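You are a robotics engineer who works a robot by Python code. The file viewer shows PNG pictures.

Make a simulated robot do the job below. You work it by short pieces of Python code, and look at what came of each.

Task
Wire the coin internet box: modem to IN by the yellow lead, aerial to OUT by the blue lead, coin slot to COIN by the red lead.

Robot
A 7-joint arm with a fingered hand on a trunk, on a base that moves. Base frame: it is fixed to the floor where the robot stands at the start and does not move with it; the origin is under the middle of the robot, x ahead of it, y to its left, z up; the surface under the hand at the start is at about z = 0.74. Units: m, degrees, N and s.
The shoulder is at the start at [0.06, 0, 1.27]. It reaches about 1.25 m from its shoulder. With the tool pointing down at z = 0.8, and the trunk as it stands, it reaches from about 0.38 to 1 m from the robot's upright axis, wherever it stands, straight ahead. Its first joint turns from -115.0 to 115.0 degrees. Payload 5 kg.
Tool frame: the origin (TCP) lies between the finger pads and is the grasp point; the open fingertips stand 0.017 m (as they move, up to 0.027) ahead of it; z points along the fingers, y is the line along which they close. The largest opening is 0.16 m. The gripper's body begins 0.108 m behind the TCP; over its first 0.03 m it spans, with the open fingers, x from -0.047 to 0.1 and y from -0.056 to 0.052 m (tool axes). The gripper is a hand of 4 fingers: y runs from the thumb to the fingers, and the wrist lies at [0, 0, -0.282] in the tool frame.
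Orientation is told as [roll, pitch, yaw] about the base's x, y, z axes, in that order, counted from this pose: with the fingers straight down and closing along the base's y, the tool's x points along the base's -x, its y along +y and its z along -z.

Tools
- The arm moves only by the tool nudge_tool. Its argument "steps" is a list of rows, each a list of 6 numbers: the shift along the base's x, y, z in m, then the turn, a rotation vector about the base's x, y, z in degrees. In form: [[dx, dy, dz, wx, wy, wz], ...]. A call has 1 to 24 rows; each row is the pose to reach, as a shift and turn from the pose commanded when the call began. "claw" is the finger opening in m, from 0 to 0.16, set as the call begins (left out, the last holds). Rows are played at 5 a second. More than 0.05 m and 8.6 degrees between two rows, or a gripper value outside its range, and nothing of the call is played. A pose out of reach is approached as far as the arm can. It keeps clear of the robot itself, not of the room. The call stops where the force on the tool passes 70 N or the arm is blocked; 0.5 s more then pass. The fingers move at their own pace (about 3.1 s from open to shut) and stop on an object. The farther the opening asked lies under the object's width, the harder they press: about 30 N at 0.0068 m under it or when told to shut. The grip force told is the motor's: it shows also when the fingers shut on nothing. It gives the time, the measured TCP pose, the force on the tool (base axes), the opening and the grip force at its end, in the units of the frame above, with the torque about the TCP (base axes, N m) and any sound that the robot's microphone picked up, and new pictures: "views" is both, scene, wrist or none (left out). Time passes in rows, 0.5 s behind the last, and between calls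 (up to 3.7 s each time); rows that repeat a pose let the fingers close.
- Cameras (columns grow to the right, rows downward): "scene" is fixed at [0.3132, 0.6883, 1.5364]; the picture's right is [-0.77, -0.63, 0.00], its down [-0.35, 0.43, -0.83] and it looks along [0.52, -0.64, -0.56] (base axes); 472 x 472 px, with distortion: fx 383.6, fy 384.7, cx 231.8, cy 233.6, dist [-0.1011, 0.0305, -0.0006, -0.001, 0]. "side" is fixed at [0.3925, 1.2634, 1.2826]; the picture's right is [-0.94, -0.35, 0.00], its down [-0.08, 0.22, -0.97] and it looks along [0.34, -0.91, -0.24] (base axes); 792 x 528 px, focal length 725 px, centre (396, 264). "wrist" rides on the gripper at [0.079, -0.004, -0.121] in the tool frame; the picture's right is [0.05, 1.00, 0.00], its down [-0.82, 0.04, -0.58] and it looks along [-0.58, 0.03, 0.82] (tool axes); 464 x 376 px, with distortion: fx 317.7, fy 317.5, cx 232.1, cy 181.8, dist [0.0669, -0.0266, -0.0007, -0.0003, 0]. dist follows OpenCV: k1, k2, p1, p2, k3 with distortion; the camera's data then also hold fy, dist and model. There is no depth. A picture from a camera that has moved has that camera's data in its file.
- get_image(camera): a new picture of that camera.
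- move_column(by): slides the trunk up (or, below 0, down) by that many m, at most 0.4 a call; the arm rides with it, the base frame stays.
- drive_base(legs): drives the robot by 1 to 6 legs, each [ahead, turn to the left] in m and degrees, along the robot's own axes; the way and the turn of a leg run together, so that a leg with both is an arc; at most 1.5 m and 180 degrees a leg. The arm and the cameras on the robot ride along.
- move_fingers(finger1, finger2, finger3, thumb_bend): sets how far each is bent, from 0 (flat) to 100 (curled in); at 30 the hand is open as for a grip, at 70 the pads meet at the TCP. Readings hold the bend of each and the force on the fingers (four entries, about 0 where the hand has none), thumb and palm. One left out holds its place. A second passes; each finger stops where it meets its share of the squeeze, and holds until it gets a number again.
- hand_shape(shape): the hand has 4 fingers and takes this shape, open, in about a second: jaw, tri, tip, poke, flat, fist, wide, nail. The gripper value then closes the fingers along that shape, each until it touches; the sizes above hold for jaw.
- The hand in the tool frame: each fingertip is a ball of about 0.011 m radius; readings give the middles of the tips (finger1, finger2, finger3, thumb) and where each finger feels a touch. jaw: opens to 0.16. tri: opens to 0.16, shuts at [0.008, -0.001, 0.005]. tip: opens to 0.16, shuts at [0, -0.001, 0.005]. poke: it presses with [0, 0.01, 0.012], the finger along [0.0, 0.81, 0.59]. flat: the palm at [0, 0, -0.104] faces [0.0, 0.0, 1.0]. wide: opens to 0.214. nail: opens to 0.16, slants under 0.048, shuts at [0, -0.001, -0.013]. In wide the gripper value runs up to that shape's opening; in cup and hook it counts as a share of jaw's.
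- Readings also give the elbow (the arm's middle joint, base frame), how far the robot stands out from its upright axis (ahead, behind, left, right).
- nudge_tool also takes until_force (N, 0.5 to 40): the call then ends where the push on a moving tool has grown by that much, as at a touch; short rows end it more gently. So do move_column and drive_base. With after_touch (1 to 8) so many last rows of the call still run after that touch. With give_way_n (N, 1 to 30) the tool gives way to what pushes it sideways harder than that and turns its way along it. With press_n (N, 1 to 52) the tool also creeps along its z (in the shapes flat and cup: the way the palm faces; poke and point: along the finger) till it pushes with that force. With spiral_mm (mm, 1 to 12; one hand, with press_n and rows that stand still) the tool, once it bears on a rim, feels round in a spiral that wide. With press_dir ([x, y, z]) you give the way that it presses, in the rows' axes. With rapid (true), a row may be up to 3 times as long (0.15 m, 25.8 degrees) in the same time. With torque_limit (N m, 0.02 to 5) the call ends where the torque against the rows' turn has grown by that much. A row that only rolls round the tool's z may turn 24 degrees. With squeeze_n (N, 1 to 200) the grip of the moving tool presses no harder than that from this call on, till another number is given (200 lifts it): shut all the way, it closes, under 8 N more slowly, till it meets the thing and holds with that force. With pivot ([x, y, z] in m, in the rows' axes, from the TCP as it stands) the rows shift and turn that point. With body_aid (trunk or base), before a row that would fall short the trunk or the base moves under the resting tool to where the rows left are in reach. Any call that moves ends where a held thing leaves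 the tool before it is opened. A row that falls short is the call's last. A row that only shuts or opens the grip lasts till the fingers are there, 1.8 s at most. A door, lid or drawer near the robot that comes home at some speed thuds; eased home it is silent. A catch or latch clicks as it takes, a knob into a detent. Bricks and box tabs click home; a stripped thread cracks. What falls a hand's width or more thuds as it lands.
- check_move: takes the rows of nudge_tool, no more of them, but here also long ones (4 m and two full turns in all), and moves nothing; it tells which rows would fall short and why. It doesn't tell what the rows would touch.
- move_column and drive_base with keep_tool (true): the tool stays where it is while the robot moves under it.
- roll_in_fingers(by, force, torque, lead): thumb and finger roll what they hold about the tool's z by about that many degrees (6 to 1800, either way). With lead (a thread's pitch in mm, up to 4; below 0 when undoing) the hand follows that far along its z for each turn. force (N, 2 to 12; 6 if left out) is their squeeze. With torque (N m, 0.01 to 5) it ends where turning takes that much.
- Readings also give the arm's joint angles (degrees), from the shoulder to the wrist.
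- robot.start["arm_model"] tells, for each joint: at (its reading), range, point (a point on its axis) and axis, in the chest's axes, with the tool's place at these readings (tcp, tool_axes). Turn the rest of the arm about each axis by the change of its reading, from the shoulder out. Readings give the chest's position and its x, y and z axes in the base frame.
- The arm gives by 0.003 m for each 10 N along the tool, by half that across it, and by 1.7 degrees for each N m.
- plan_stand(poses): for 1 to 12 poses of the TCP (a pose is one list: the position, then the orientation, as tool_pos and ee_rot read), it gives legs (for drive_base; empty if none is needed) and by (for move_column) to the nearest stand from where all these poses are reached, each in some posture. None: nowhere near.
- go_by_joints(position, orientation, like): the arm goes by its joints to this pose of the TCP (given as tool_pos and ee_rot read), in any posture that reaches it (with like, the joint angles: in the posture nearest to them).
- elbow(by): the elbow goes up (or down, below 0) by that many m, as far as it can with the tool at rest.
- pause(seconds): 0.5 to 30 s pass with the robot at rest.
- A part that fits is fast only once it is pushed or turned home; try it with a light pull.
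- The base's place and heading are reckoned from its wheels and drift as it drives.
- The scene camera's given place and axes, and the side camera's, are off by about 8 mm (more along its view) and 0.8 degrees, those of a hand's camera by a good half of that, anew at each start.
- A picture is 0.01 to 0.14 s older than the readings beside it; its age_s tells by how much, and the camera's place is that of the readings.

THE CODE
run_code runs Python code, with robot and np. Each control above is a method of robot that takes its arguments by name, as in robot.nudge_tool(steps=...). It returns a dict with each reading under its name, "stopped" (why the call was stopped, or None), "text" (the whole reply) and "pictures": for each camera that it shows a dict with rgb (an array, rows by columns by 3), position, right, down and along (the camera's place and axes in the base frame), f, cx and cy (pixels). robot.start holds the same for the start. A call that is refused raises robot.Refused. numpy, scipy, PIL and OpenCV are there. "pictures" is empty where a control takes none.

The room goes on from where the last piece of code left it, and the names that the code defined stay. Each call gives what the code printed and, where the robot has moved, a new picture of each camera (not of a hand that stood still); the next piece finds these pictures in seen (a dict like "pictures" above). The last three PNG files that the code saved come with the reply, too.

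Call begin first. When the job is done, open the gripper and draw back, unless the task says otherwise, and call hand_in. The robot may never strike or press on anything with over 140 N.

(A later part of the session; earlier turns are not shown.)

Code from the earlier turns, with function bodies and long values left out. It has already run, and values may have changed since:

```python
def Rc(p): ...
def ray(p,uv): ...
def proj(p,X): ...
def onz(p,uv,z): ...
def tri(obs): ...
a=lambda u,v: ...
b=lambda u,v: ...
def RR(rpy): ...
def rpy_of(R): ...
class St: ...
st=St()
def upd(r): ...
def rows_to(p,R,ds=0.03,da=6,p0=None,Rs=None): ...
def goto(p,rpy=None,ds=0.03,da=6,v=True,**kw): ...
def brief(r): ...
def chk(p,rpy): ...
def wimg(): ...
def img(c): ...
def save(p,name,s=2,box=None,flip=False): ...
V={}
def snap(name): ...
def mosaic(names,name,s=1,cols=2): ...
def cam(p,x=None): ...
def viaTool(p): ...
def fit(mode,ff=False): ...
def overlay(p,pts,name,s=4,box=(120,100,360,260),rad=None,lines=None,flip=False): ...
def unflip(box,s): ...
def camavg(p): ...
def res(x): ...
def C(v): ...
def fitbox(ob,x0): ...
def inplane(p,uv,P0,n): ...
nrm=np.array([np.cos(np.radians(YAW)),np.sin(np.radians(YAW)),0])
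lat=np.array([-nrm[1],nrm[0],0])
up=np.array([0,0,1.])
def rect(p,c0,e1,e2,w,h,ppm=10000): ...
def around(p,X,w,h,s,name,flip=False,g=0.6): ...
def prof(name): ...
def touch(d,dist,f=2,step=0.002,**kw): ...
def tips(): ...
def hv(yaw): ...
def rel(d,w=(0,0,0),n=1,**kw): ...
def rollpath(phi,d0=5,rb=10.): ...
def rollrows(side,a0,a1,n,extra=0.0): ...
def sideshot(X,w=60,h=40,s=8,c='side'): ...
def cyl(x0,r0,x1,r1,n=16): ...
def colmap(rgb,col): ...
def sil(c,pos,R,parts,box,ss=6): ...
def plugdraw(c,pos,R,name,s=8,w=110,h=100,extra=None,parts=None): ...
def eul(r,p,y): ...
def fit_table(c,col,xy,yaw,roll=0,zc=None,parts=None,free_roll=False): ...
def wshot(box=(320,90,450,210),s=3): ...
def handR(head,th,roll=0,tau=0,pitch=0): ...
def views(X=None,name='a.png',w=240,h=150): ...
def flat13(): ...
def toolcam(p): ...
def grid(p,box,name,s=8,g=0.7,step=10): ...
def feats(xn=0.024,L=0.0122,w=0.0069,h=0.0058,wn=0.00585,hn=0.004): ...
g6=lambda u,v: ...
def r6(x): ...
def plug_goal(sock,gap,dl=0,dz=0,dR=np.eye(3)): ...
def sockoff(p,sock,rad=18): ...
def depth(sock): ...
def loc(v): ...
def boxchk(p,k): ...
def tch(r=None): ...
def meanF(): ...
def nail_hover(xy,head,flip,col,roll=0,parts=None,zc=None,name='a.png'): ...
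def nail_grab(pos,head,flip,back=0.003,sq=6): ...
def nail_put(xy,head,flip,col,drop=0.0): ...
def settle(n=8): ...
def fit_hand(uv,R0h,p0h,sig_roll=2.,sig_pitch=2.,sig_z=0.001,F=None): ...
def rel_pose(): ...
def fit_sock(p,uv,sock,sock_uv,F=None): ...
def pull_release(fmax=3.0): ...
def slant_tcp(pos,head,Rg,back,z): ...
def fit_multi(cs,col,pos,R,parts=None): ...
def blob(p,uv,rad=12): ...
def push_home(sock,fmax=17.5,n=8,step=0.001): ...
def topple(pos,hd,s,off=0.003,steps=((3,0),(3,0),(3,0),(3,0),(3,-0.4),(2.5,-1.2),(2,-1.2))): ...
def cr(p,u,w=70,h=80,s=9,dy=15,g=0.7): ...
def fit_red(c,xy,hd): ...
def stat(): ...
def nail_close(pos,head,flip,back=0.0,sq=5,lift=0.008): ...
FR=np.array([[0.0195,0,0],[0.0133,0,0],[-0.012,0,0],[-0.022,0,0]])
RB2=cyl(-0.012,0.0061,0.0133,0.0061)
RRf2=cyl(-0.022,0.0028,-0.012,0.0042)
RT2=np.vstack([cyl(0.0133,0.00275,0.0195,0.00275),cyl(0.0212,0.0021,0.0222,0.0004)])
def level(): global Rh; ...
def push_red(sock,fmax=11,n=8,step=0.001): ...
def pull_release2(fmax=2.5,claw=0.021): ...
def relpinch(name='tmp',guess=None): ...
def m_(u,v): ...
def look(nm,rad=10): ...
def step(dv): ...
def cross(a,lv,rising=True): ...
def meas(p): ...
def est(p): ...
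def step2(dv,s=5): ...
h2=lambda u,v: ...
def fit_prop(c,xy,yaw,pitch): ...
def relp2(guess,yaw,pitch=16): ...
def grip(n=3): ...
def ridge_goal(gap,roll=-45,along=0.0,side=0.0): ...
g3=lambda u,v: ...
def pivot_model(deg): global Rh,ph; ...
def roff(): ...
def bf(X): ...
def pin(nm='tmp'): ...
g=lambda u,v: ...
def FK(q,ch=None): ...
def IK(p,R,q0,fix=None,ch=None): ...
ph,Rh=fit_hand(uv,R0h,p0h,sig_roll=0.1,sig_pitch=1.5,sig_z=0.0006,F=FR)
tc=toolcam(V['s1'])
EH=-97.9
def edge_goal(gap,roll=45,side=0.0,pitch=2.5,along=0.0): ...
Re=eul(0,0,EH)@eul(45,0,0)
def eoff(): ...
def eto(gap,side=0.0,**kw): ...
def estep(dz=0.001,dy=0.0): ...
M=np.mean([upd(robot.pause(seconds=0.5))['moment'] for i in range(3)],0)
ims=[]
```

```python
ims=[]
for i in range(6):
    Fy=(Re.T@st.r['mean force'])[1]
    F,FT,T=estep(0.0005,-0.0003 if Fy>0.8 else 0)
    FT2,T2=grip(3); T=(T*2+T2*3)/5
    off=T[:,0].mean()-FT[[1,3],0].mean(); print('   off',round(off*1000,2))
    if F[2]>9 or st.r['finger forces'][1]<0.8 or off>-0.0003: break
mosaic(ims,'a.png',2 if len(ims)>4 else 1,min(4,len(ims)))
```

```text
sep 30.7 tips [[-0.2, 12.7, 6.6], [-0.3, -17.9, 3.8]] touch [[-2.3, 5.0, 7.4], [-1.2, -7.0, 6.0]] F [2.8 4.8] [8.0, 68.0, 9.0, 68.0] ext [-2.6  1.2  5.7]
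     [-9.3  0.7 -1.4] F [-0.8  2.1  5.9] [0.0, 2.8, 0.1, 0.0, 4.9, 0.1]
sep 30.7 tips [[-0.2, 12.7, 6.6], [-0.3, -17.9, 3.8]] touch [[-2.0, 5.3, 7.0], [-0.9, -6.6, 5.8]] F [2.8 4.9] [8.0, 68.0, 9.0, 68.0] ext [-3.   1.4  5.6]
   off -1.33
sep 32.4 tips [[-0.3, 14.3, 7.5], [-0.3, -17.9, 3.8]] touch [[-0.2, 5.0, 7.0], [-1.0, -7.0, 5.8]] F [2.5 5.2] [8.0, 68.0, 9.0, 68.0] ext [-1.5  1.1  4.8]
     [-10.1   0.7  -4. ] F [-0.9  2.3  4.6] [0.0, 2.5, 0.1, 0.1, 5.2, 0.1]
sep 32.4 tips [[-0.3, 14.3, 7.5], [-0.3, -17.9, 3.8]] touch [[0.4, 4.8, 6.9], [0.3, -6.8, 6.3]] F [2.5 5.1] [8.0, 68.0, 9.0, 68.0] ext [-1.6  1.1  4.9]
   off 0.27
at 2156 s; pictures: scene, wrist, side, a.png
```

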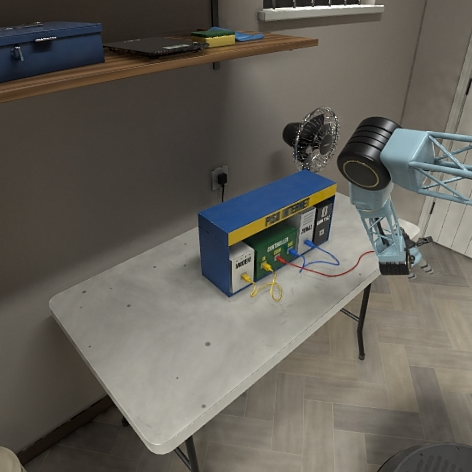

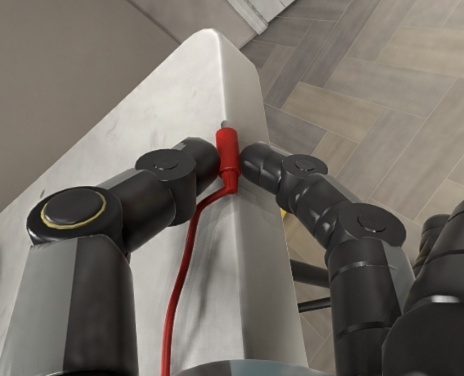

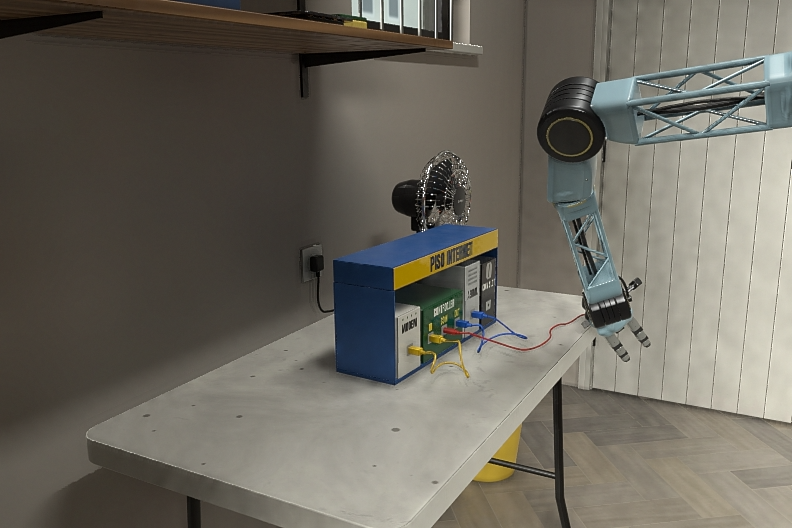

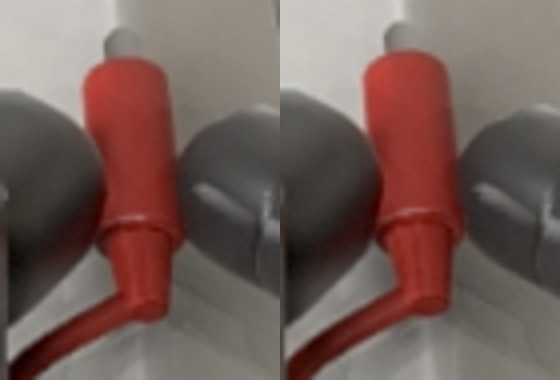

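```python
ims=[]
upd(robot.nudge_tool(steps=[[0]*6]*5,claw=0,squeeze_n=10)); FT,T=grip(3); print(eoff()[0],(Re.T@st.r['mean force']).round(1),st.r['gripper_force'],st.r['grip_width'],st.r['finger forces']); ims.append(wshot((195,110,265,210),5))
if st.r['finger forces'][1]>4:
    rel(Re[:,2]*0.005,n=5); FT,T=grip(3); print(eoff()[0],st.r['gripper_force'],st.r['grip_width']); ims.append(wshot((195,110,265,210),5))
mosaic(ims,'a.png',1,len(ims))
```

```text
sep 29.9 tips [[0.0, 12.8, 7.5], [-0.2, -16.9, 3.7]] touch [[-0.2, 5.1, 6.0], [0.1, -7.2, 5.1]] F [ 9.  11.3] [27.0, 69.0, 27.0, 68.0] ext [-1.5  1.   4.5]
[-9.8  0.6 -4.2] [-0.7  2.   4.3] 10.0 0.0058 [0.1, 9.0, 0.1, 0.0, 11.3, 0.0]
sep 31.5 tips [[0.5, 14.4, 6.7], [-0.2, -16.9, 3.7]] touch [[-1.0, 5.0, 5.8], [-1.6, -6.8, 5.1]] F [5.5 5.5] [21.0, 68.0, 21.0, 68.0] ext [ 0.   0.1 -0.1]
[-8.5 -1.7  1.2] 4.7 0.006
at 2161 s; pictures: scene, wrist, side, a.png
```

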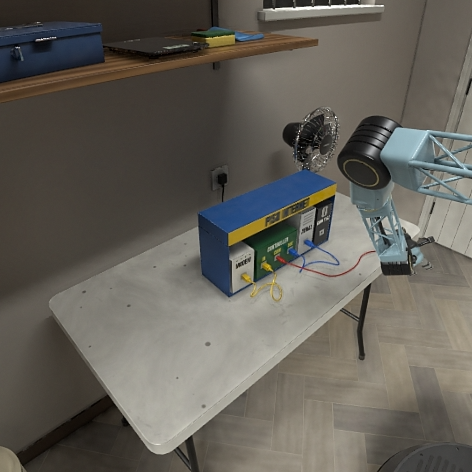

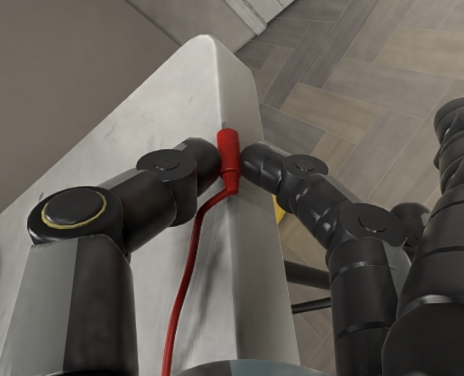

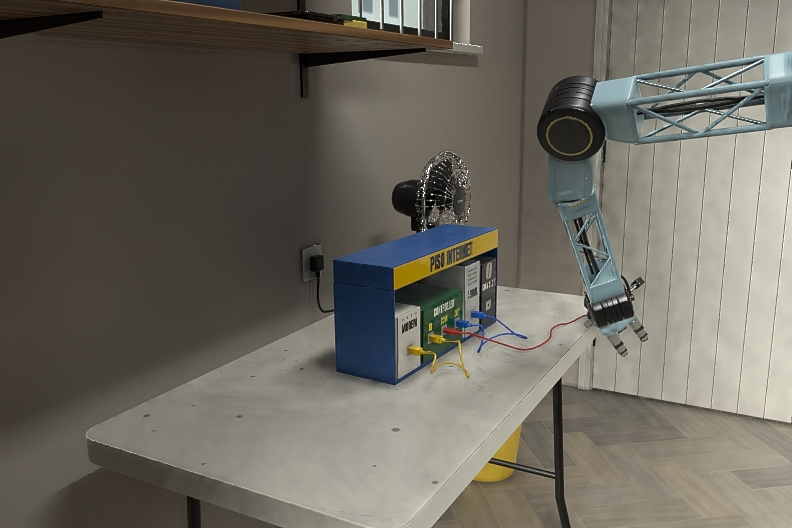

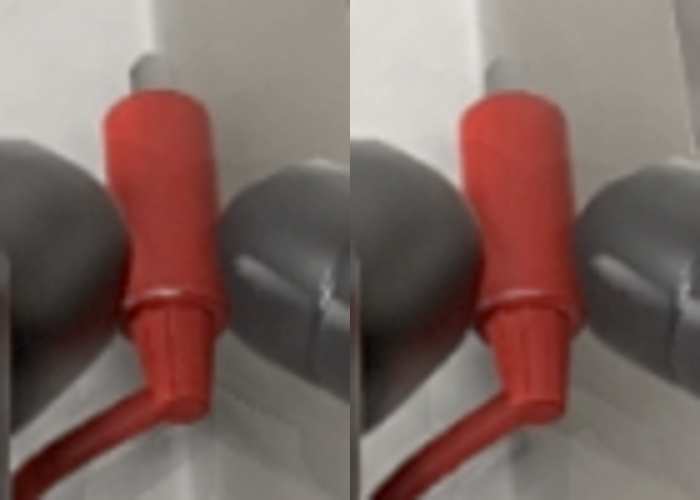

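```python
ims=[]
eto(0.0,side=-0.0003); eto(-0.002,side=-0.0003,until_force=2)
for i in range(5):
    F,FT,T=estep(0.0007,-(eoff()[0][1]+0.3)/3000)
    if F[2]>3.5 or st.r['finger forces'][1]<1: break
mosaic(ims,'a.png',1,len(ims))
```

```text
(array([-9.1,  0.6,  0.8]), array([0.2, 2.5, 0.3])) [-0.   0.  -0.2] [0.1, 5.5, 0.0, 0.0, 5.5, 0.0] None
(array([-7.9,  0.8, -1.8]), array([0.2, 2.5, 0.3])) [-0.4 -0.4 -0. ] [0.0, 5.6, 0.1, 0.0, 5.5, 0.0] None
sep 29.9 tips [[-0.7, 12.9, 6.5], [-0.2, -16.9, 3.7]] touch [[-0.6, 5.0, 6.0], [0.2, -7.2, 4.7]] F [10.  10.8] [27.0, 69.0, 26.0, 68.0] ext [-1.2 -0.2  1.9]
     [-8.6 -0.8 -2.4] F [0.3 0.5 2.2] [0.0, 10.0, 0.0, 0.0, 10.8, 0.0]
sep 29.9 tips [[-0.7, 12.9, 6.5], [-0.2, -16.9, 3.7]] touch [[-0.1, 5.5, 5.8], [-0.0, -6.8, 5.2]] F [11.1 10.6] [27.0, 69.0, 26.0, 68.0] ext [-2.9 -0.2  1.9]
     [-8.6 -0.2 -2.5] F [ 0.6 -0.7  3.4] [0.0, 11.1, 0.1, 0.0, 10.6, 0.0]
sep 29.9 tips [[-0.7, 12.9, 6.5], [-0.2, -16.9, 3.7]] touch [[-0.2, 5.0, 5.9], [-0.3, -7.0, 4.8]] F [11.1 11. ] [27.0, 69.0, 26.0, 68.0] ext [-4.   0.1  3.6]
     [-8.2 -0.2 -2.7] F [ 0.5 -0.3  5.4] [0.0, 11.1, 0.0, 0.1, 11.1, 0.0]
at 2168 s; pictures: scene, wrist, side, a.png
```

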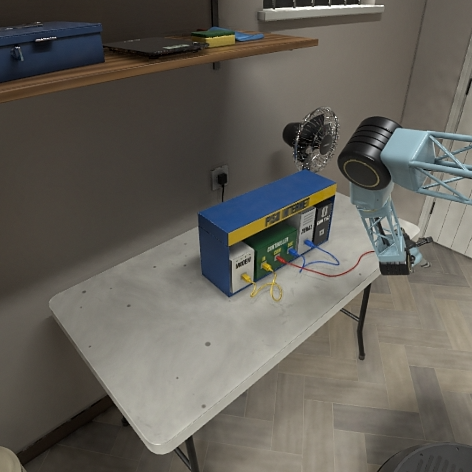

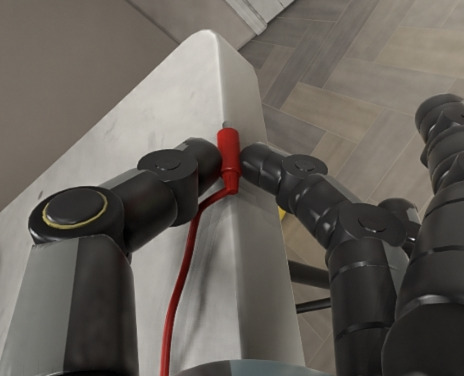

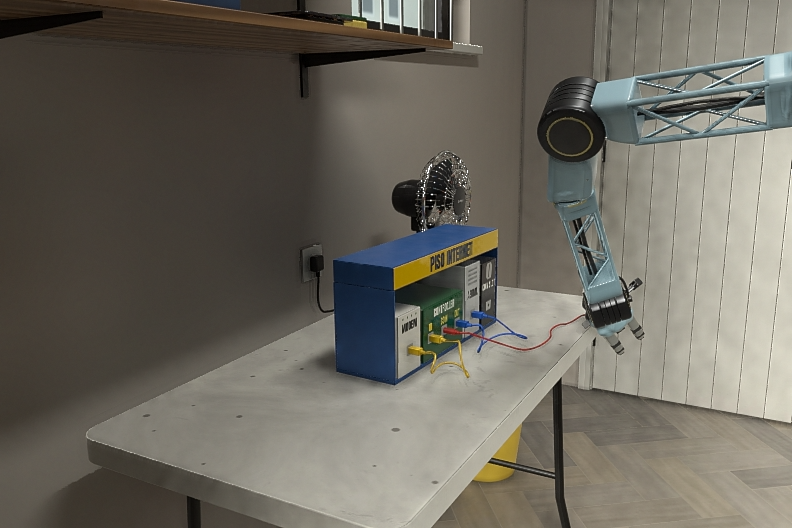

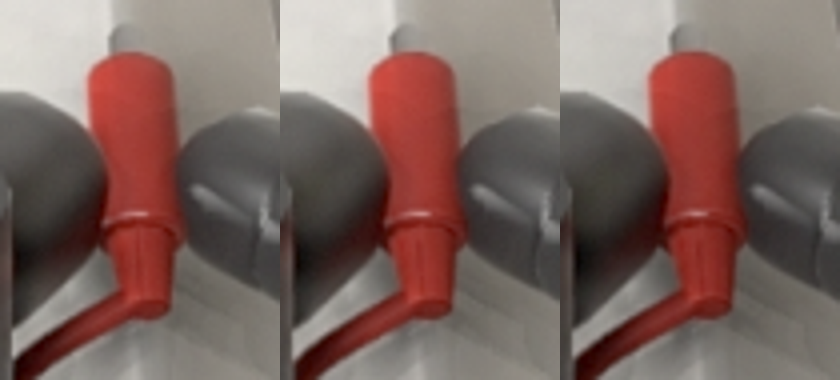

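```python
ims=[]
upd(robot.nudge_tool(steps=[[0]*6]*3,squeeze_n=1.6)); FT,T=grip(4); print(eoff()[0],(Re.T@st.r['mean force']).round(1),st.r['gripper_force'],st.r['grip_width']); ims.append(wshot((195,115,265,210),4))
for i in range(4):
    if eoff()[0][2]<-3.7 or st.r['finger forces'][1]<0.8: break
    F,FT,T=estep(0.0003)
    if F[2]>7.5: break
FT,T=grip(5)
mosaic(ims,'a.png',1,len(ims))
```

```text
sep 30.8 tips [[-0.3, 13.7, 6.8], [-0.2, -16.9, 3.7]] touch [[0.2, 5.8, 6.4], [-0.2, -7.1, 4.7]] F [3.8 3.8] [9.0, 68.0, 9.0, 68.0] ext [-3.   0.6  3.4]
[-8.4 -0.1 -3. ] [-0.1  0.3  4.5] 1.3 0.0059
sep 30.8 tips [[-0.3, 13.7, 6.8], [-0.2, -16.9, 3.7]] touch [[-0.0, 6.0, 6.3], [-0.2, -6.8, 5.2]] F [3.8 3.7] [9.0, 68.0, 9.0, 68.0] ext [-3.4  0.1  3.4]
     [-8.2  0.8 -5.1] F [0.3 0.  4.8] [0.1, 3.8, 0.0, 0.1, 3.7, 0.0]
sep 30.8 tips [[-0.3, 13.7, 6.8], [-0.2, -16.9, 3.7]] touch [[-0.3, 6.0, 5.9], [-0.1, -7.3, 4.9]] F [3.8 3.6] [9.0, 68.0, 9.0, 68.0] ext [-3.5  0.6  3. ]
at 2175 s; pictures: scene, wrist, side, a.png
```

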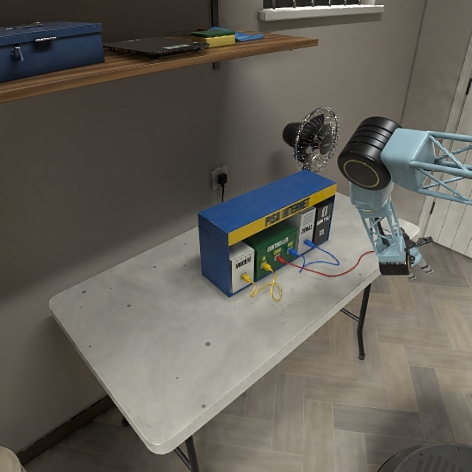

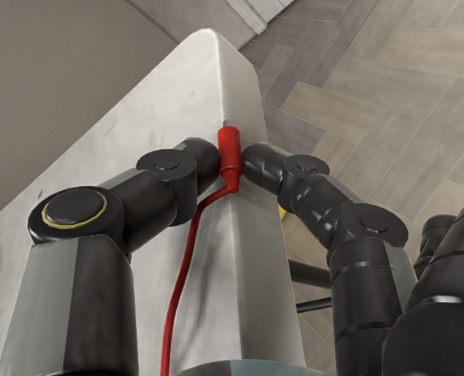

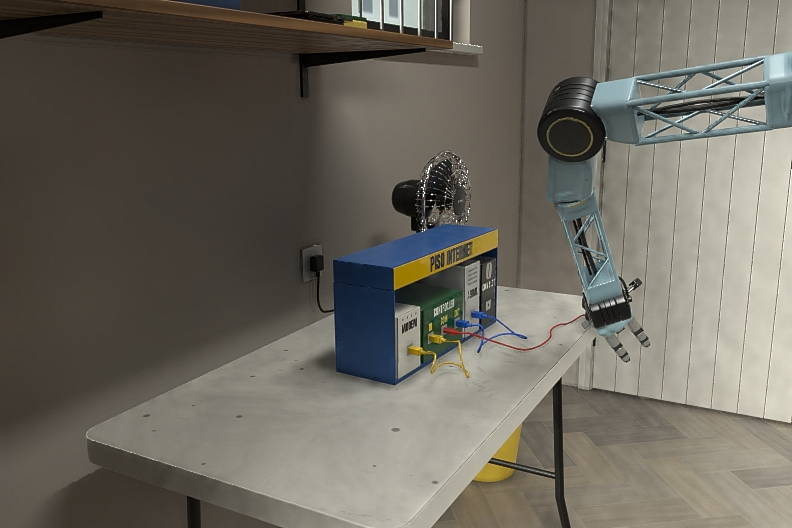

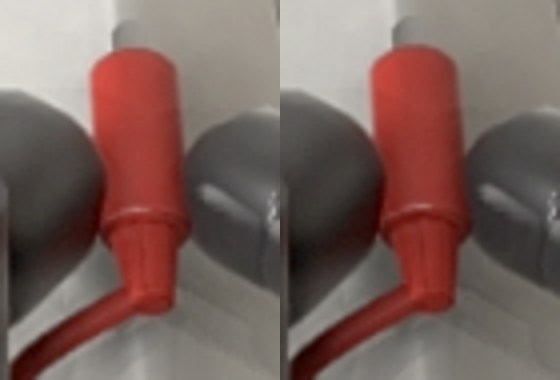

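```python
ims=[]
upd(robot.nudge_tool(steps=[[0]*6]*5,claw=0,squeeze_n=14)); FT,T=grip(3); print(st.r['gripper_force'],st.r['grip_width']); ims.append(wshot((195,110,265,210),5))
if st.r['finger forces'][1]>4:
    rel(Re[:,2]*0.008,n=8); FT,T=grip(5); print(eoff()[0],st.r['gripper_force'],st.r['grip_width']); ims.append(wshot((195,110,265,210),5))
mosaic(ims,'a.png',1,len(ims))
```

```text
sep 29.5 tips [[0.0, 12.6, 7.2], [0.0, -16.8, 5.1]] touch [[0.0, 6.0, 6.0], [0.2, -6.9, 4.9]] F [14.  13.8] [26.0, 69.0, 27.0, 68.0] ext [-3.5 -0.5  2.7]
14.0 0.0056
sep 30.7 tips [[0.1, 13.9, 6.6], [0.1, -16.7, 4.0]] touch [[0.1, 4.9, 6.0], [0.1, -6.7, 5.0]] F [6.9 6.9] [27.0, 68.0, 27.0, 68.0] ext [-0.   0.  -0.1]
[-9.2 -0.4  2.4] 5.6 0.0055
at 2182 s; pictures: scene, wrist, side, a.png
```

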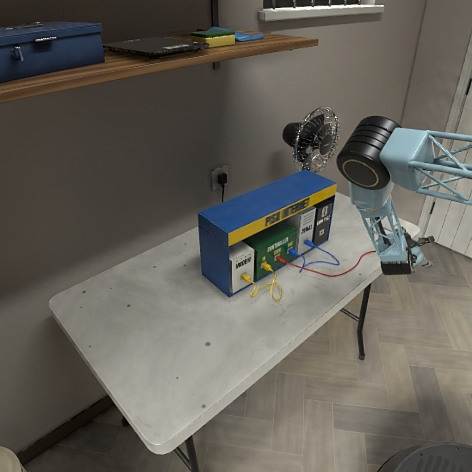

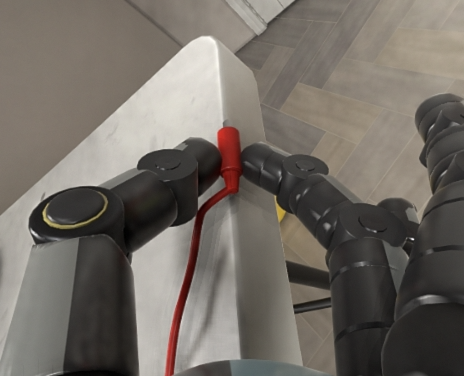

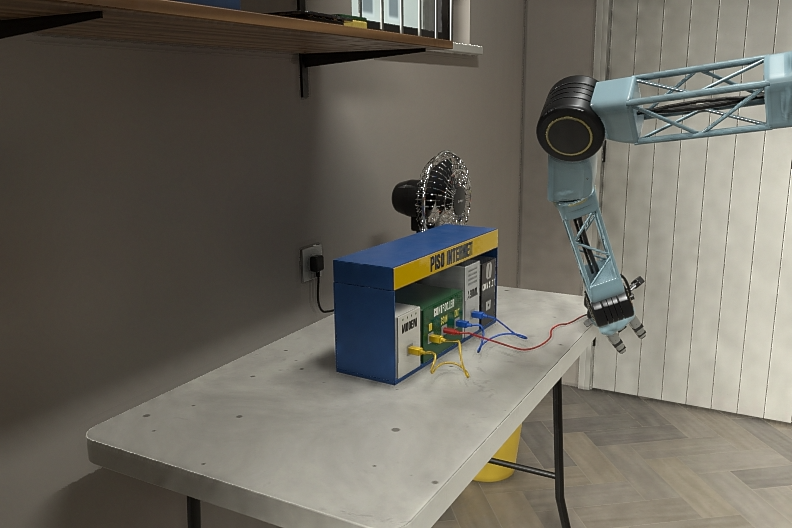

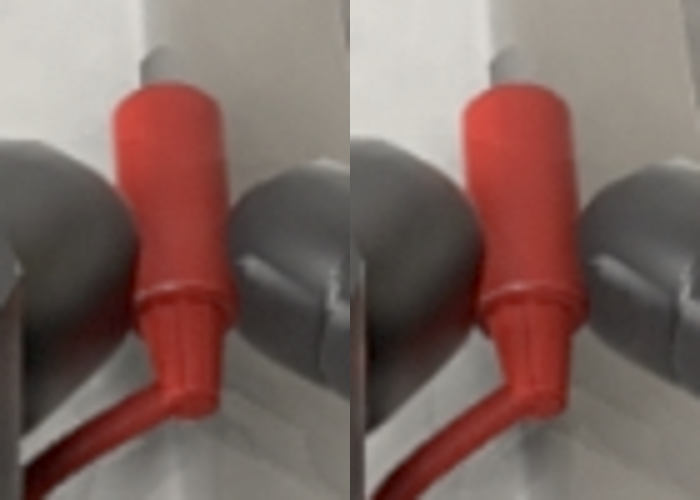

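```python
Redge=st.R.copy(); ax_edge=st.R.T@hv(EH); print('edge axis in tool',ax_edge,np.degrees(np.arctan2(ax_edge[2],ax_edge[0])))
rel(Re[:,2]*0.015+up*0.015,n=6); stat()
pg2,Rt2=edge_goal(0.04,roll=20); goto(pg2+up*0.015+np.array([0.02,0,0]),Rt2,ds=0.008,da=3,v=False); stat()
goto([0.58,-0.55,0.82],handR(-88,70,3,-3),ds=0.008,da=3,v=False); stat()
flat13(); FT,T=grip(4); p=snap('e3'); G=grid(p,(195,110,265,210),'b.png',10); print(np.round(st.r['joint angles']))
```

```text
edge axis in tool [ 0.3873 -0.0909  0.9175] 67.11261009801376
2183.8 None [ 0.509 -0.554  0.776] 0.0055 [0.0, 6.9, 0.1, 0.1, 6.8, 0.0] touch: [-, [0.0002, 0.0046, 0.0063], -, [-0.0001, -0.007, 0.0052]]
2186.0 None [ 0.532 -0.553  0.805] 0.0057 [0.0, 6.9, 0.0, 0.0, 6.8, 0.0] touch: [-, [-0.0001, 0.0058, 0.0056], -, [-0.0004, -0.0069, 0.0045]]
2188.2 None [ 0.579 -0.55   0.819] 0.0054 [0.1, 7.3, 0.1, 0.0, 7.3, 0.1] touch: [-, [0.0001, 0.0057, 0.0063], -, [-0.0002, -0.0063, 0.0053]]
sep 30.7 tips [[0.1, 13.9, 6.6], [0.1, -16.7, 4.0]] touch [[0.3, 6.0, 6.0], [-0.2, -6.0, 5.3]] F [7.3 7.3] [8.0, 68.0, 8.0, 68.0] ext [-0.4  0.   0.1]
[ -1.  84. -36.  98.  84. -35.  97.]
at 2196 s; pictures: scene, wrist, side, b.png
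```

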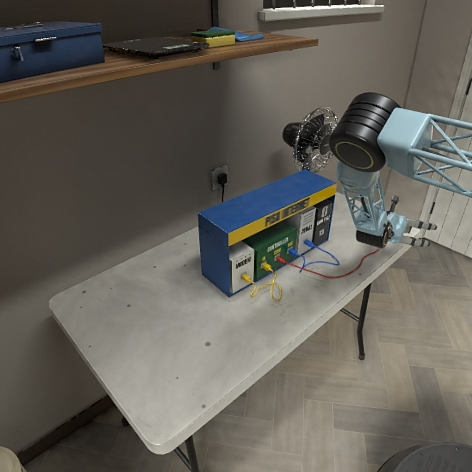

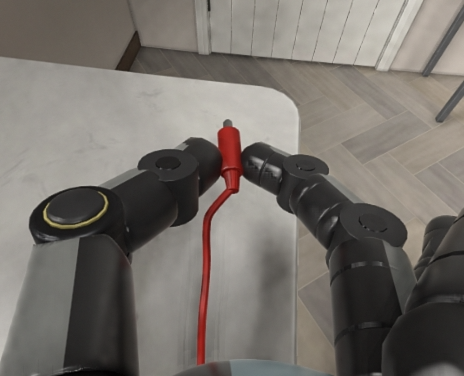

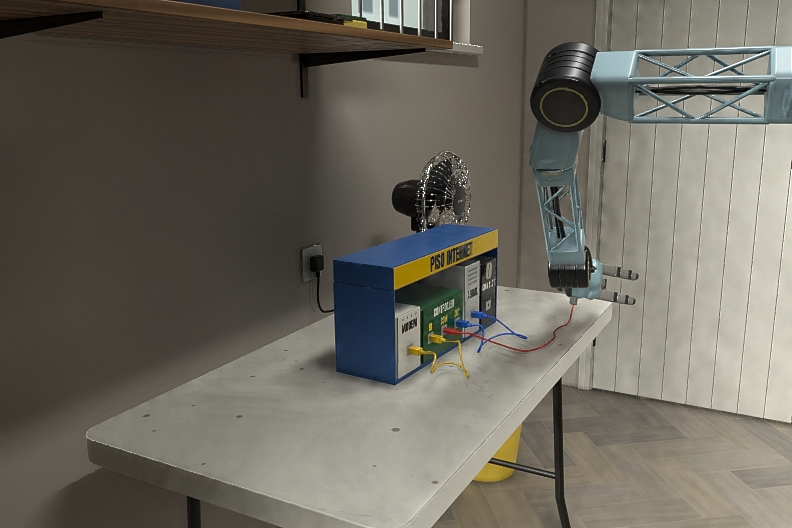

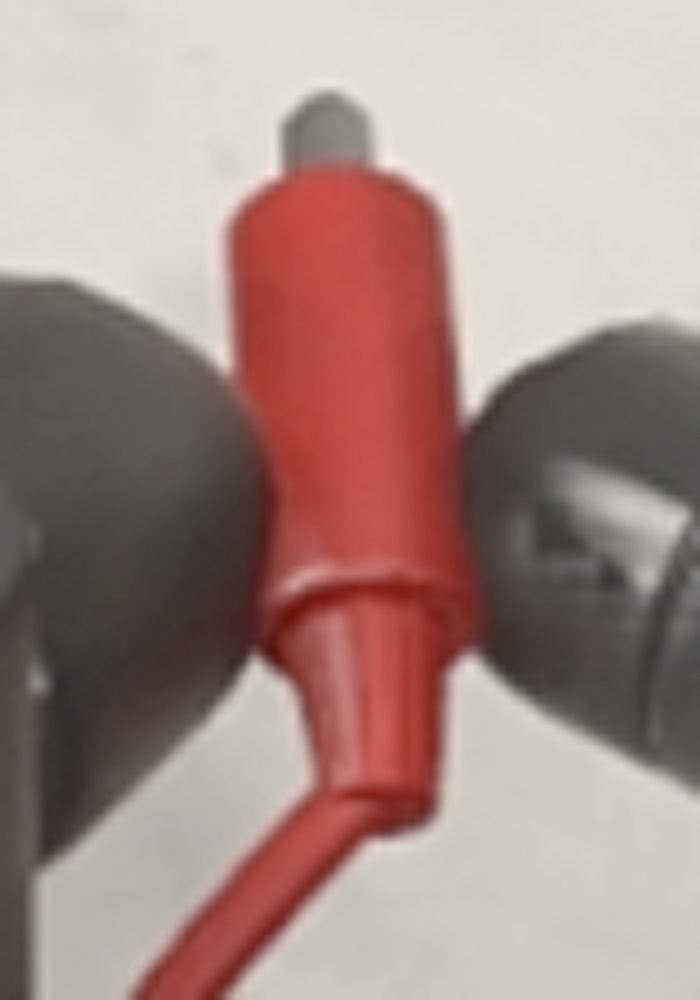

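```python
Pm=(FT[1]+FT[3])/2
Rh=Rh.copy(); Rh[:,0]=ax_edge; level(); R0h=Rh.copy(); p0h=Pm+R0h@[0.0075,0,0.0]
uv=[G(328,137),G(337,238),G(372,635),G(378,797)]
for sp,sz in ((4,0.002),(1.0,0.0006)):
    ph,Rh=fit_hand(uv,R0h,p0h,sig_roll=0.1,sig_pitch=sp,sig_z=sz,F=FR); level(); print(ph,Rh[:,0],'theta_rel',np.degrees(np.arctan2(Rh[2,0],Rh[0,0])),'yaw_rel',np.degrees(np.arcsin(Rh[1,0])))
    print('tips in plug frame',((FT[[1,3]]-ph)@Rh*1000).round(1))
tc['rgb']=p['rgb']; plugdraw(tc,ph,Rh,'b.png',parts=[(q,(0,255,0)) for q in (RB2,RRf2,RT2)])
```

```text
fit [ 0.4355 -1.1132 -0.7565] [ 0.     -1.8439 -0.4944] 1.5242670466157904
[ 0.0025 -0.001   0.013 ] [ 0.417  -0.0823  0.9052] theta_rel 65.26246340492068 yaw_rel -4.719197401267164
tips in plug frame [[ -8.  -14.3   0.5]
 [ -7.8  16.4   1.6]]
fit [-0.1879 -1.0193  0.1192] [ 0.     -0.9709 -0.5699] 1.8918929597266043
[ 0.0031 -0.001   0.012 ] [ 0.4032 -0.081   0.9115] theta_rel 66.1385386843689 yaw_rel -4.645460569630024
tips in plug frame [[ -7.4 -14.4  -0.5]
 [ -7.3  16.3   0.5]]
at 2196 s; pictures: b.png
```

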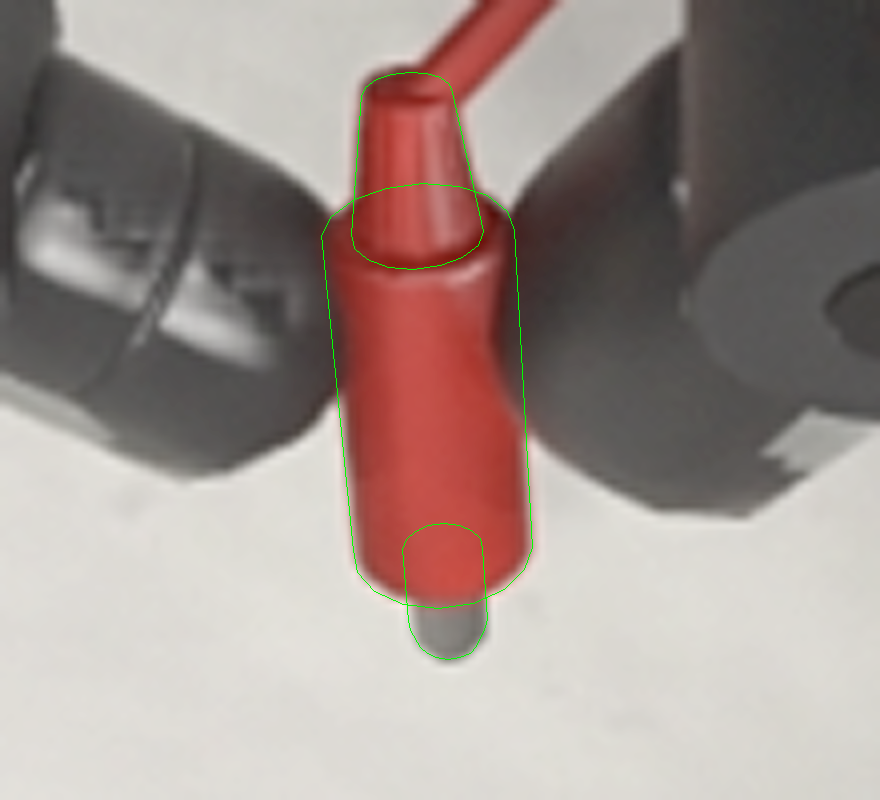

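```python
pivot_model(0.5)
ims=[]; XB=[0.70,-0.35,0.85]
goto([0.59,-0.545,0.86],None,ds=0.01,v=False); stat()
goto([0.63,-0.47,0.90],handR(-60,68,2,-3),ds=0.01,da=3,v=False); stat(); ims.append(sideshot(XB,170,170,3))
goto([0.675,-0.39,0.89],handR(-35,67,1,-3),ds=0.01,da=3,v=False); stat(); ims.append(sideshot(XB,170,170,3))
pg,Rt=plug_goal('slot',0.06); goto(pg+up*0.04,Rt,ds=0.008,da=3,v=False); stat(); ims.append(sideshot(XB,170,170,3))
print(np.round(st.r['joint angles']))
mosaic(ims,'a.png',1,3); p=snap('e4'); G=grid(p,(195,110,265,210),'b.png',10)
```

```text
theta_rel 66.64018654793941
2197.0 None [ 0.59  -0.545  0.859] 0.1232 [0.1, 7.3, 0.1, 0.1, 7.3, 0.0] touch: [-, [-0.0002, 0.006, 0.0061], -, [-0.0004, -0.0057, 0.0053]]
2199.5 None [ 0.63  -0.471  0.9  ] 0.1232 [0.0, 7.1, 0.0, 0.0, 7.3, 0.0] touch: [-, [-0.0005, 0.0065, 0.0058], -, [-0.0003, -0.0058, 0.0048]]
2201.9 None [ 0.675 -0.39   0.889] 0.1232 [0.1, 7.3, 0.0, 0.1, 7.3, 0.0] touch: [-, [0.0002, 0.0063, 0.0063], -, [-0.0004, -0.006, 0.0049]]
2204.3 None [ 0.678 -0.332  0.843] 0.1232 [0.0, 7.2, 0.0, 0.0, 7.2, 0.1] touch: [-, [0.0009, 0.0059, 0.0064], -, [0.0, -0.0054, 0.0043]]
[ -2.  80. -37. 121.  -6. -84. 128.]
at 2205 s; pictures: scene, wrist, side, a.png, b.png
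```

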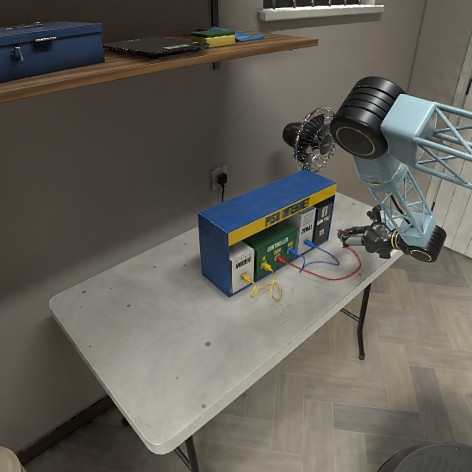

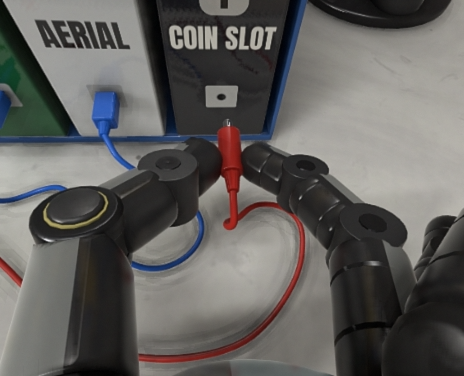

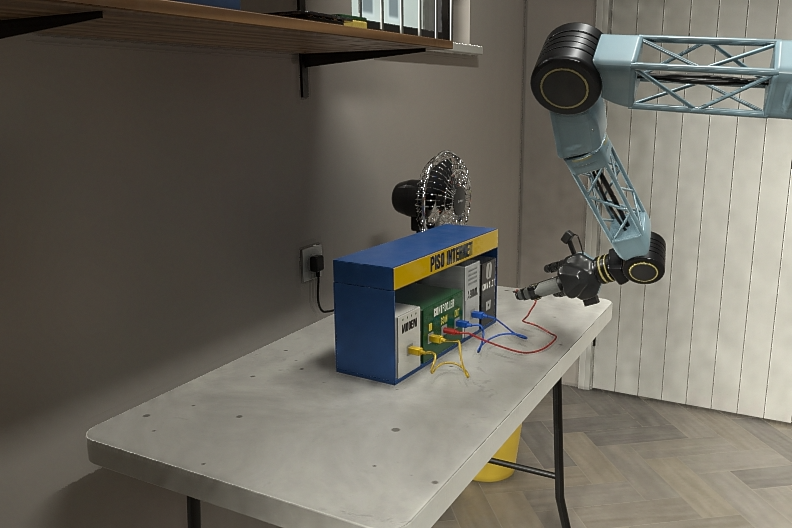

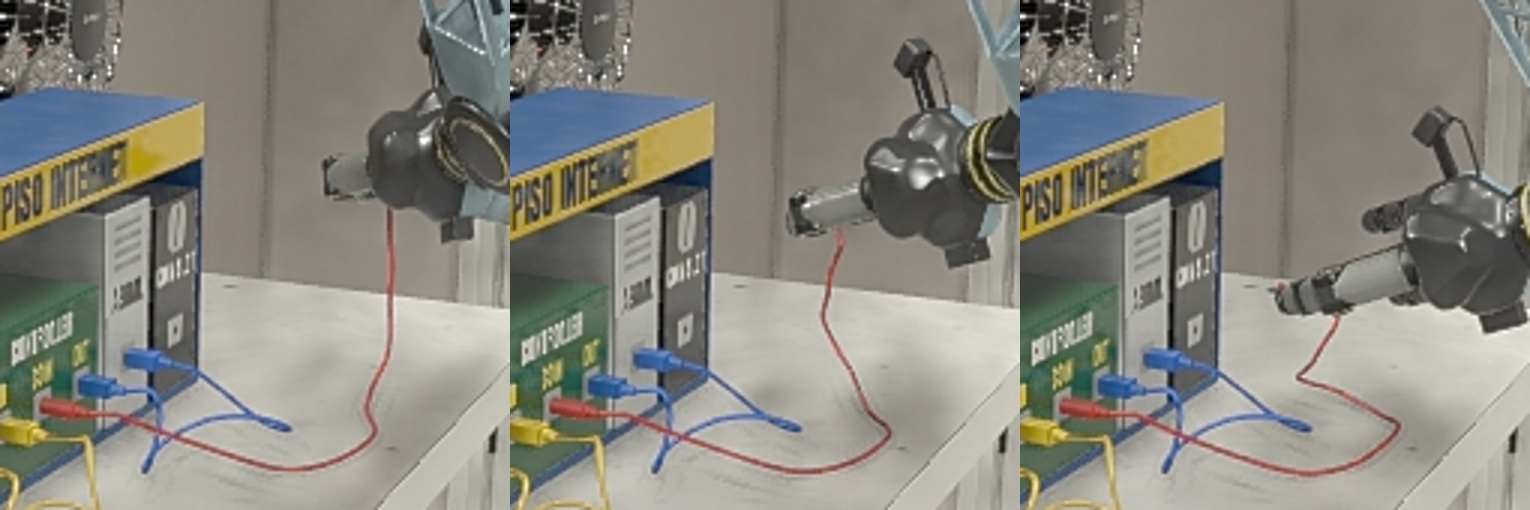

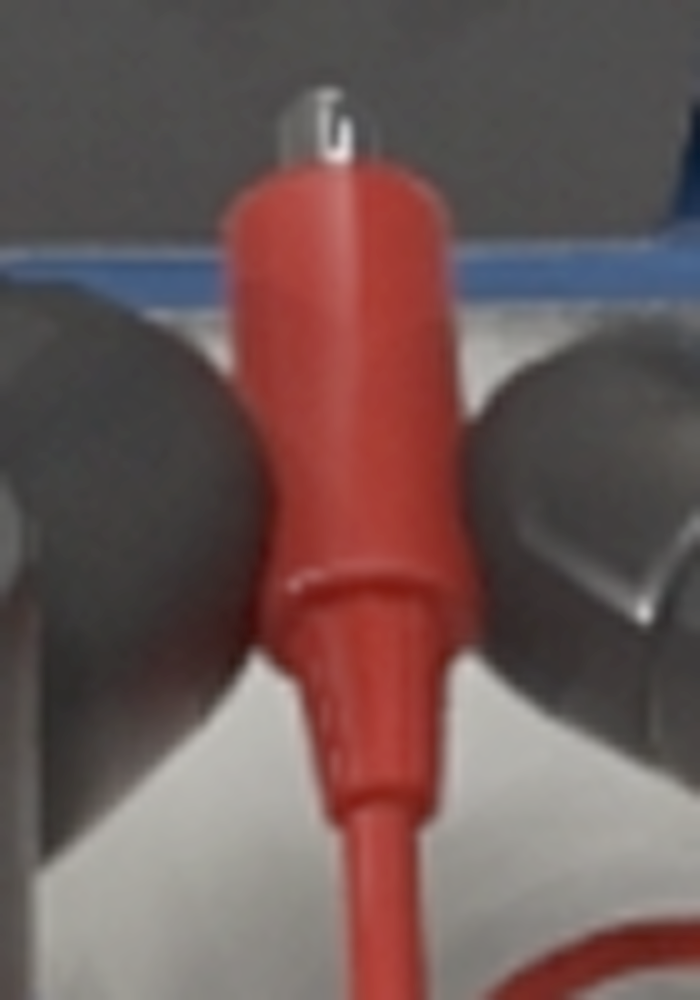

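```python
ims=[]
pg,Rt=plug_goal('slot',0.03); goto(pg,Rt,ds=0.008,da=3,v=False,until_force=3); stat()
d=look('f1',14)
if d is not None and np.linalg.norm(d-nrm*0.03)<0.008:
    rel(d-nrm*0.015-up*0.0,n=6,until_force=2); d=look('f2',12)
mosaic([cr(V['f1'],(226,115),70,110,6,10),cr(V['f2'],(226,125),70,110,6,10)],'a.png',1,2)
```

```text
2207.3 None [ 0.71  -0.339  0.802] 0.1232 [0.1, 7.2, 0.1, 0.0, 7.2, 0.1] touch: [-, [0.0009, 0.006, 0.0061], -, [0.0005, -0.0065, 0.0051]]
uv [222.2659  84.3488] pred [222.8335  85.2897] area 73.16666666666667 to go: gap,left,up (mm) [28.1199  1.1193  0.1818] plug rpy [ 0.1093  0.1467 -0.2532]
   depth [-28.6  -0.3   0.2] F [ 0.08  0.15 -0.08] 7.3
uv [223.7372 100.4841] pred [225.2816 101.4558] area 73.11111111111111 to go: gap,left,up (mm) [15.8766  0.9459 -0.6818] plug rpy [ 0.0831  0.1614 -0.2647]
   depth [-16.1   0.6   0.7] F [-0.06 -0.29  0.01] 7.2
at 2210 s; pictures: scene, wrist, side, a.png
```

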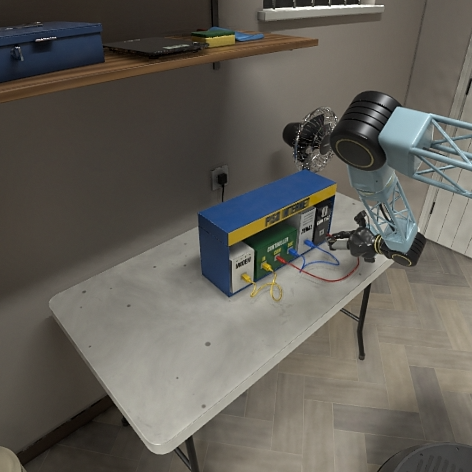

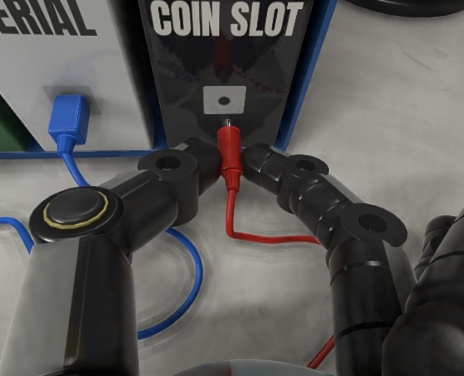

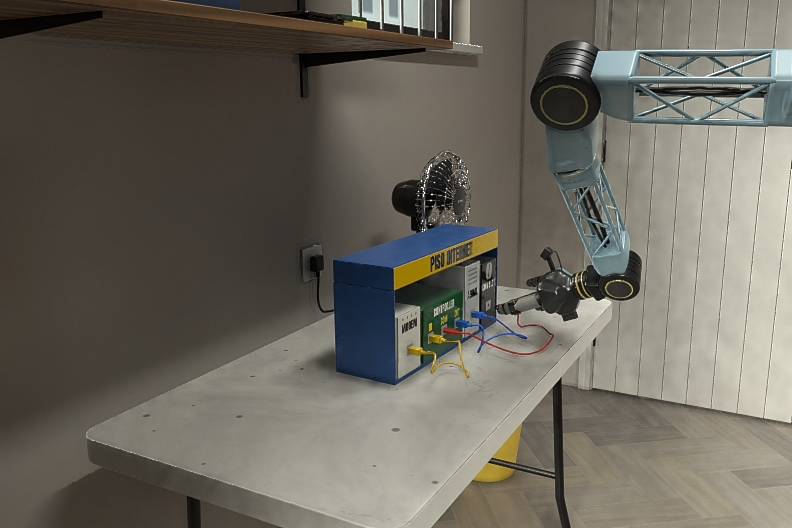

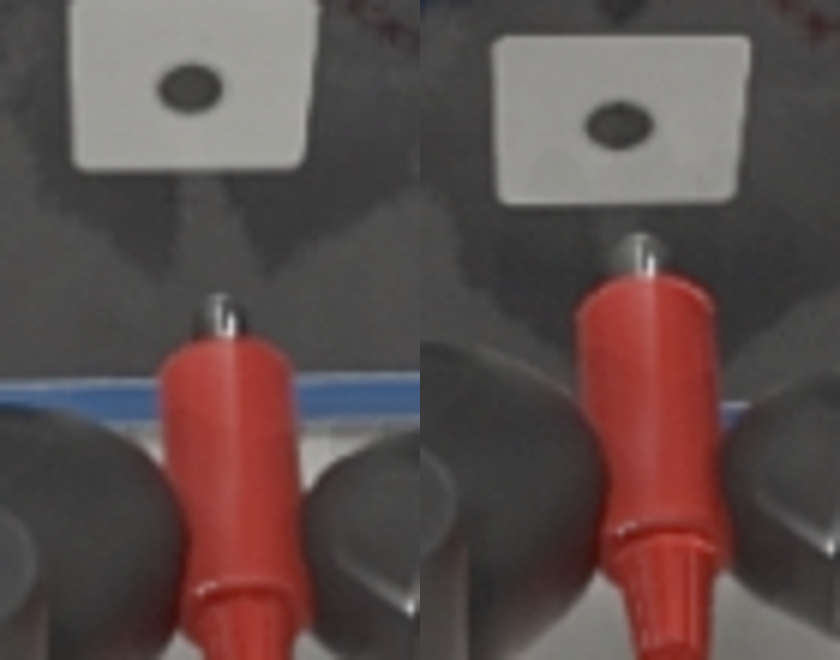

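```python
ims=[]
rel(nrm*0.007+lat*0.0008,n=4,until_force=2); d=look('f3',10)
rel(nrm*((d@nrm)-0.0045)+lat*(d@lat)*0.7+up*(d[2]+0.0007)*0.6,n=3,until_force=2); d=look('f4',9)
print(est(V['f3']),est(V['f4']))
mosaic(ims,'a.png',1,2)
```

```text
uv [227.5923 107.6252] pred [226.8632 108.7376] area 73.72222222222223 to go: gap,left,up (mm) [ 9.4956 -0.8474  0.1475] plug rpy [ 0.1132  0.0997 -0.2471]
   depth [-9.9  0.8  0.3] F [ 0.23  0.07 -0.09] 7.2
uv [226.235  115.2429] pred [227.89   114.0482] area 69.33333333333333 to go: gap,left,up (mm) [ 4.8598  0.1835 -1.0467] plug rpy [ 0.0971  0.1766 -0.2258]
   depth [-5.4  1.6 -0. ] F [ 0.27  0.14 -0.15] 7.2
code229:3: RuntimeWarning: divide by zero encountered in scalar divide
  return i-1+(lv-a[i-1])/(a[i]-a[i-1])
(array([nan, nan, nan]), array([     inf, 112.5549,     -inf, 239.3316, 131.8958])) (array([ 4.86,  0.09, -0.93]), array([226.6079, 100.5529,  44.6271, 239.3342, 132.2222]))
at 2213 s; pictures: scene, wrist, side, a.png
```

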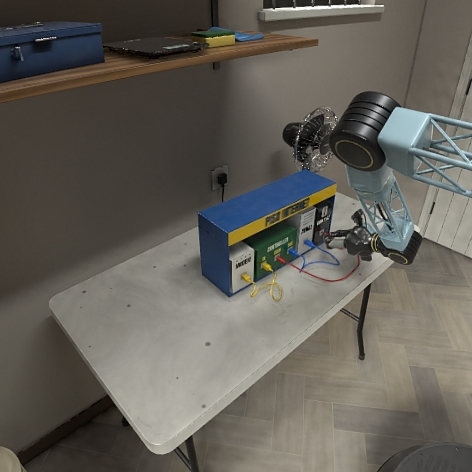

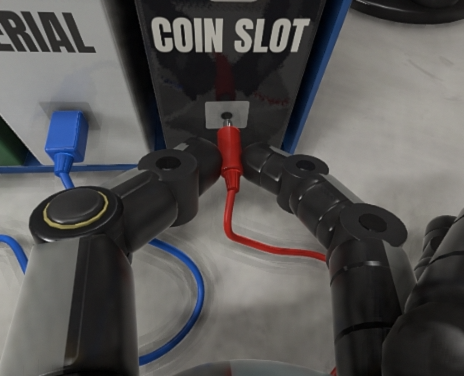

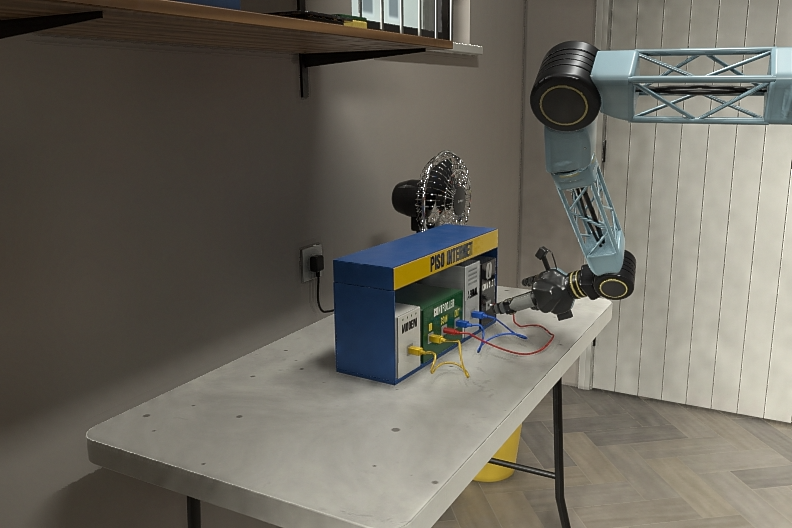

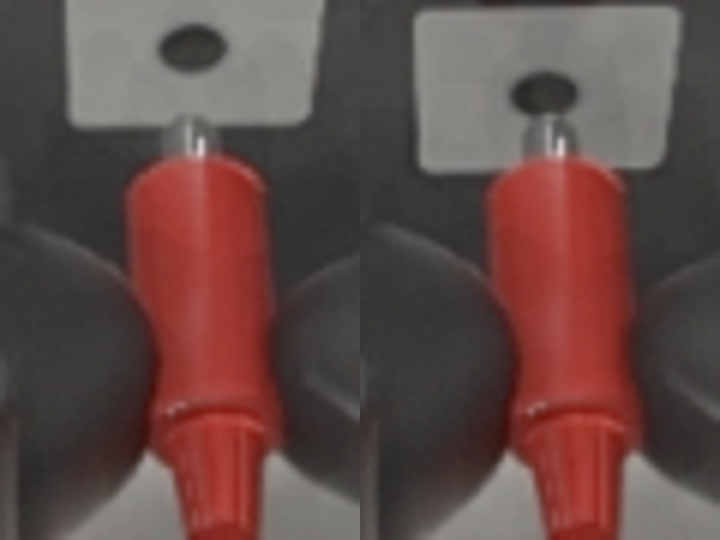

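```python
ims=[]; e=np.array([4.86,0.09,-0.93])
for i in range(8):
    corr=lat*np.clip(e[1],-0.6,0.6)*0.0005 if np.isfinite(e).all() else 0
    f,h,e=step2(nrm*0.001+corr)
    if h or np.linalg.norm(f)>1.2 or st.r['finger forces'][1]<2: break
mosaic(ims,'a.png',2 if len(ims)>4 else 1,min(4,len(ims)))
```

```text
depth [-2.2 -0.   0.3] togo [ 2.1  -0.23  0.12] F [0.14 0.03 0.04] [] rim [239.4 133.4] 7.2
depth [-2.2 -0.   0.3] togo [ 2.1  -0.23  0.09] F [ 0.04  0.01 -0.05] [] rim [239.3 132.7] 7.2
depth [-1.3 -0.7  0.4] togo [ 0.76  0.27 -0.21] F [ 0.04 -0.33 -0.13] [] rim [239.4 133.4] 7.2
depth [-0.7 -0.3  1.6] togo [-0.21  0.13 -0.22] F [-0.82  0.04 -0.09] [] rim [239.4 135.8] 7.3
depth [-0.7 -0.3  1.6] togo [-0.22  0.11 -0.21] F [-0.91  0.14 -0.18] [] rim [239.4 135.2] 7.4
depth [ 0.9  0.5 -0.3] togo [-0.91 -0.21 -0.77] F [-2.48 -0.16 -0.17] [] rim [239.5 134.5] 7.9
at 2222 s; pictures: scene, wrist, side
```

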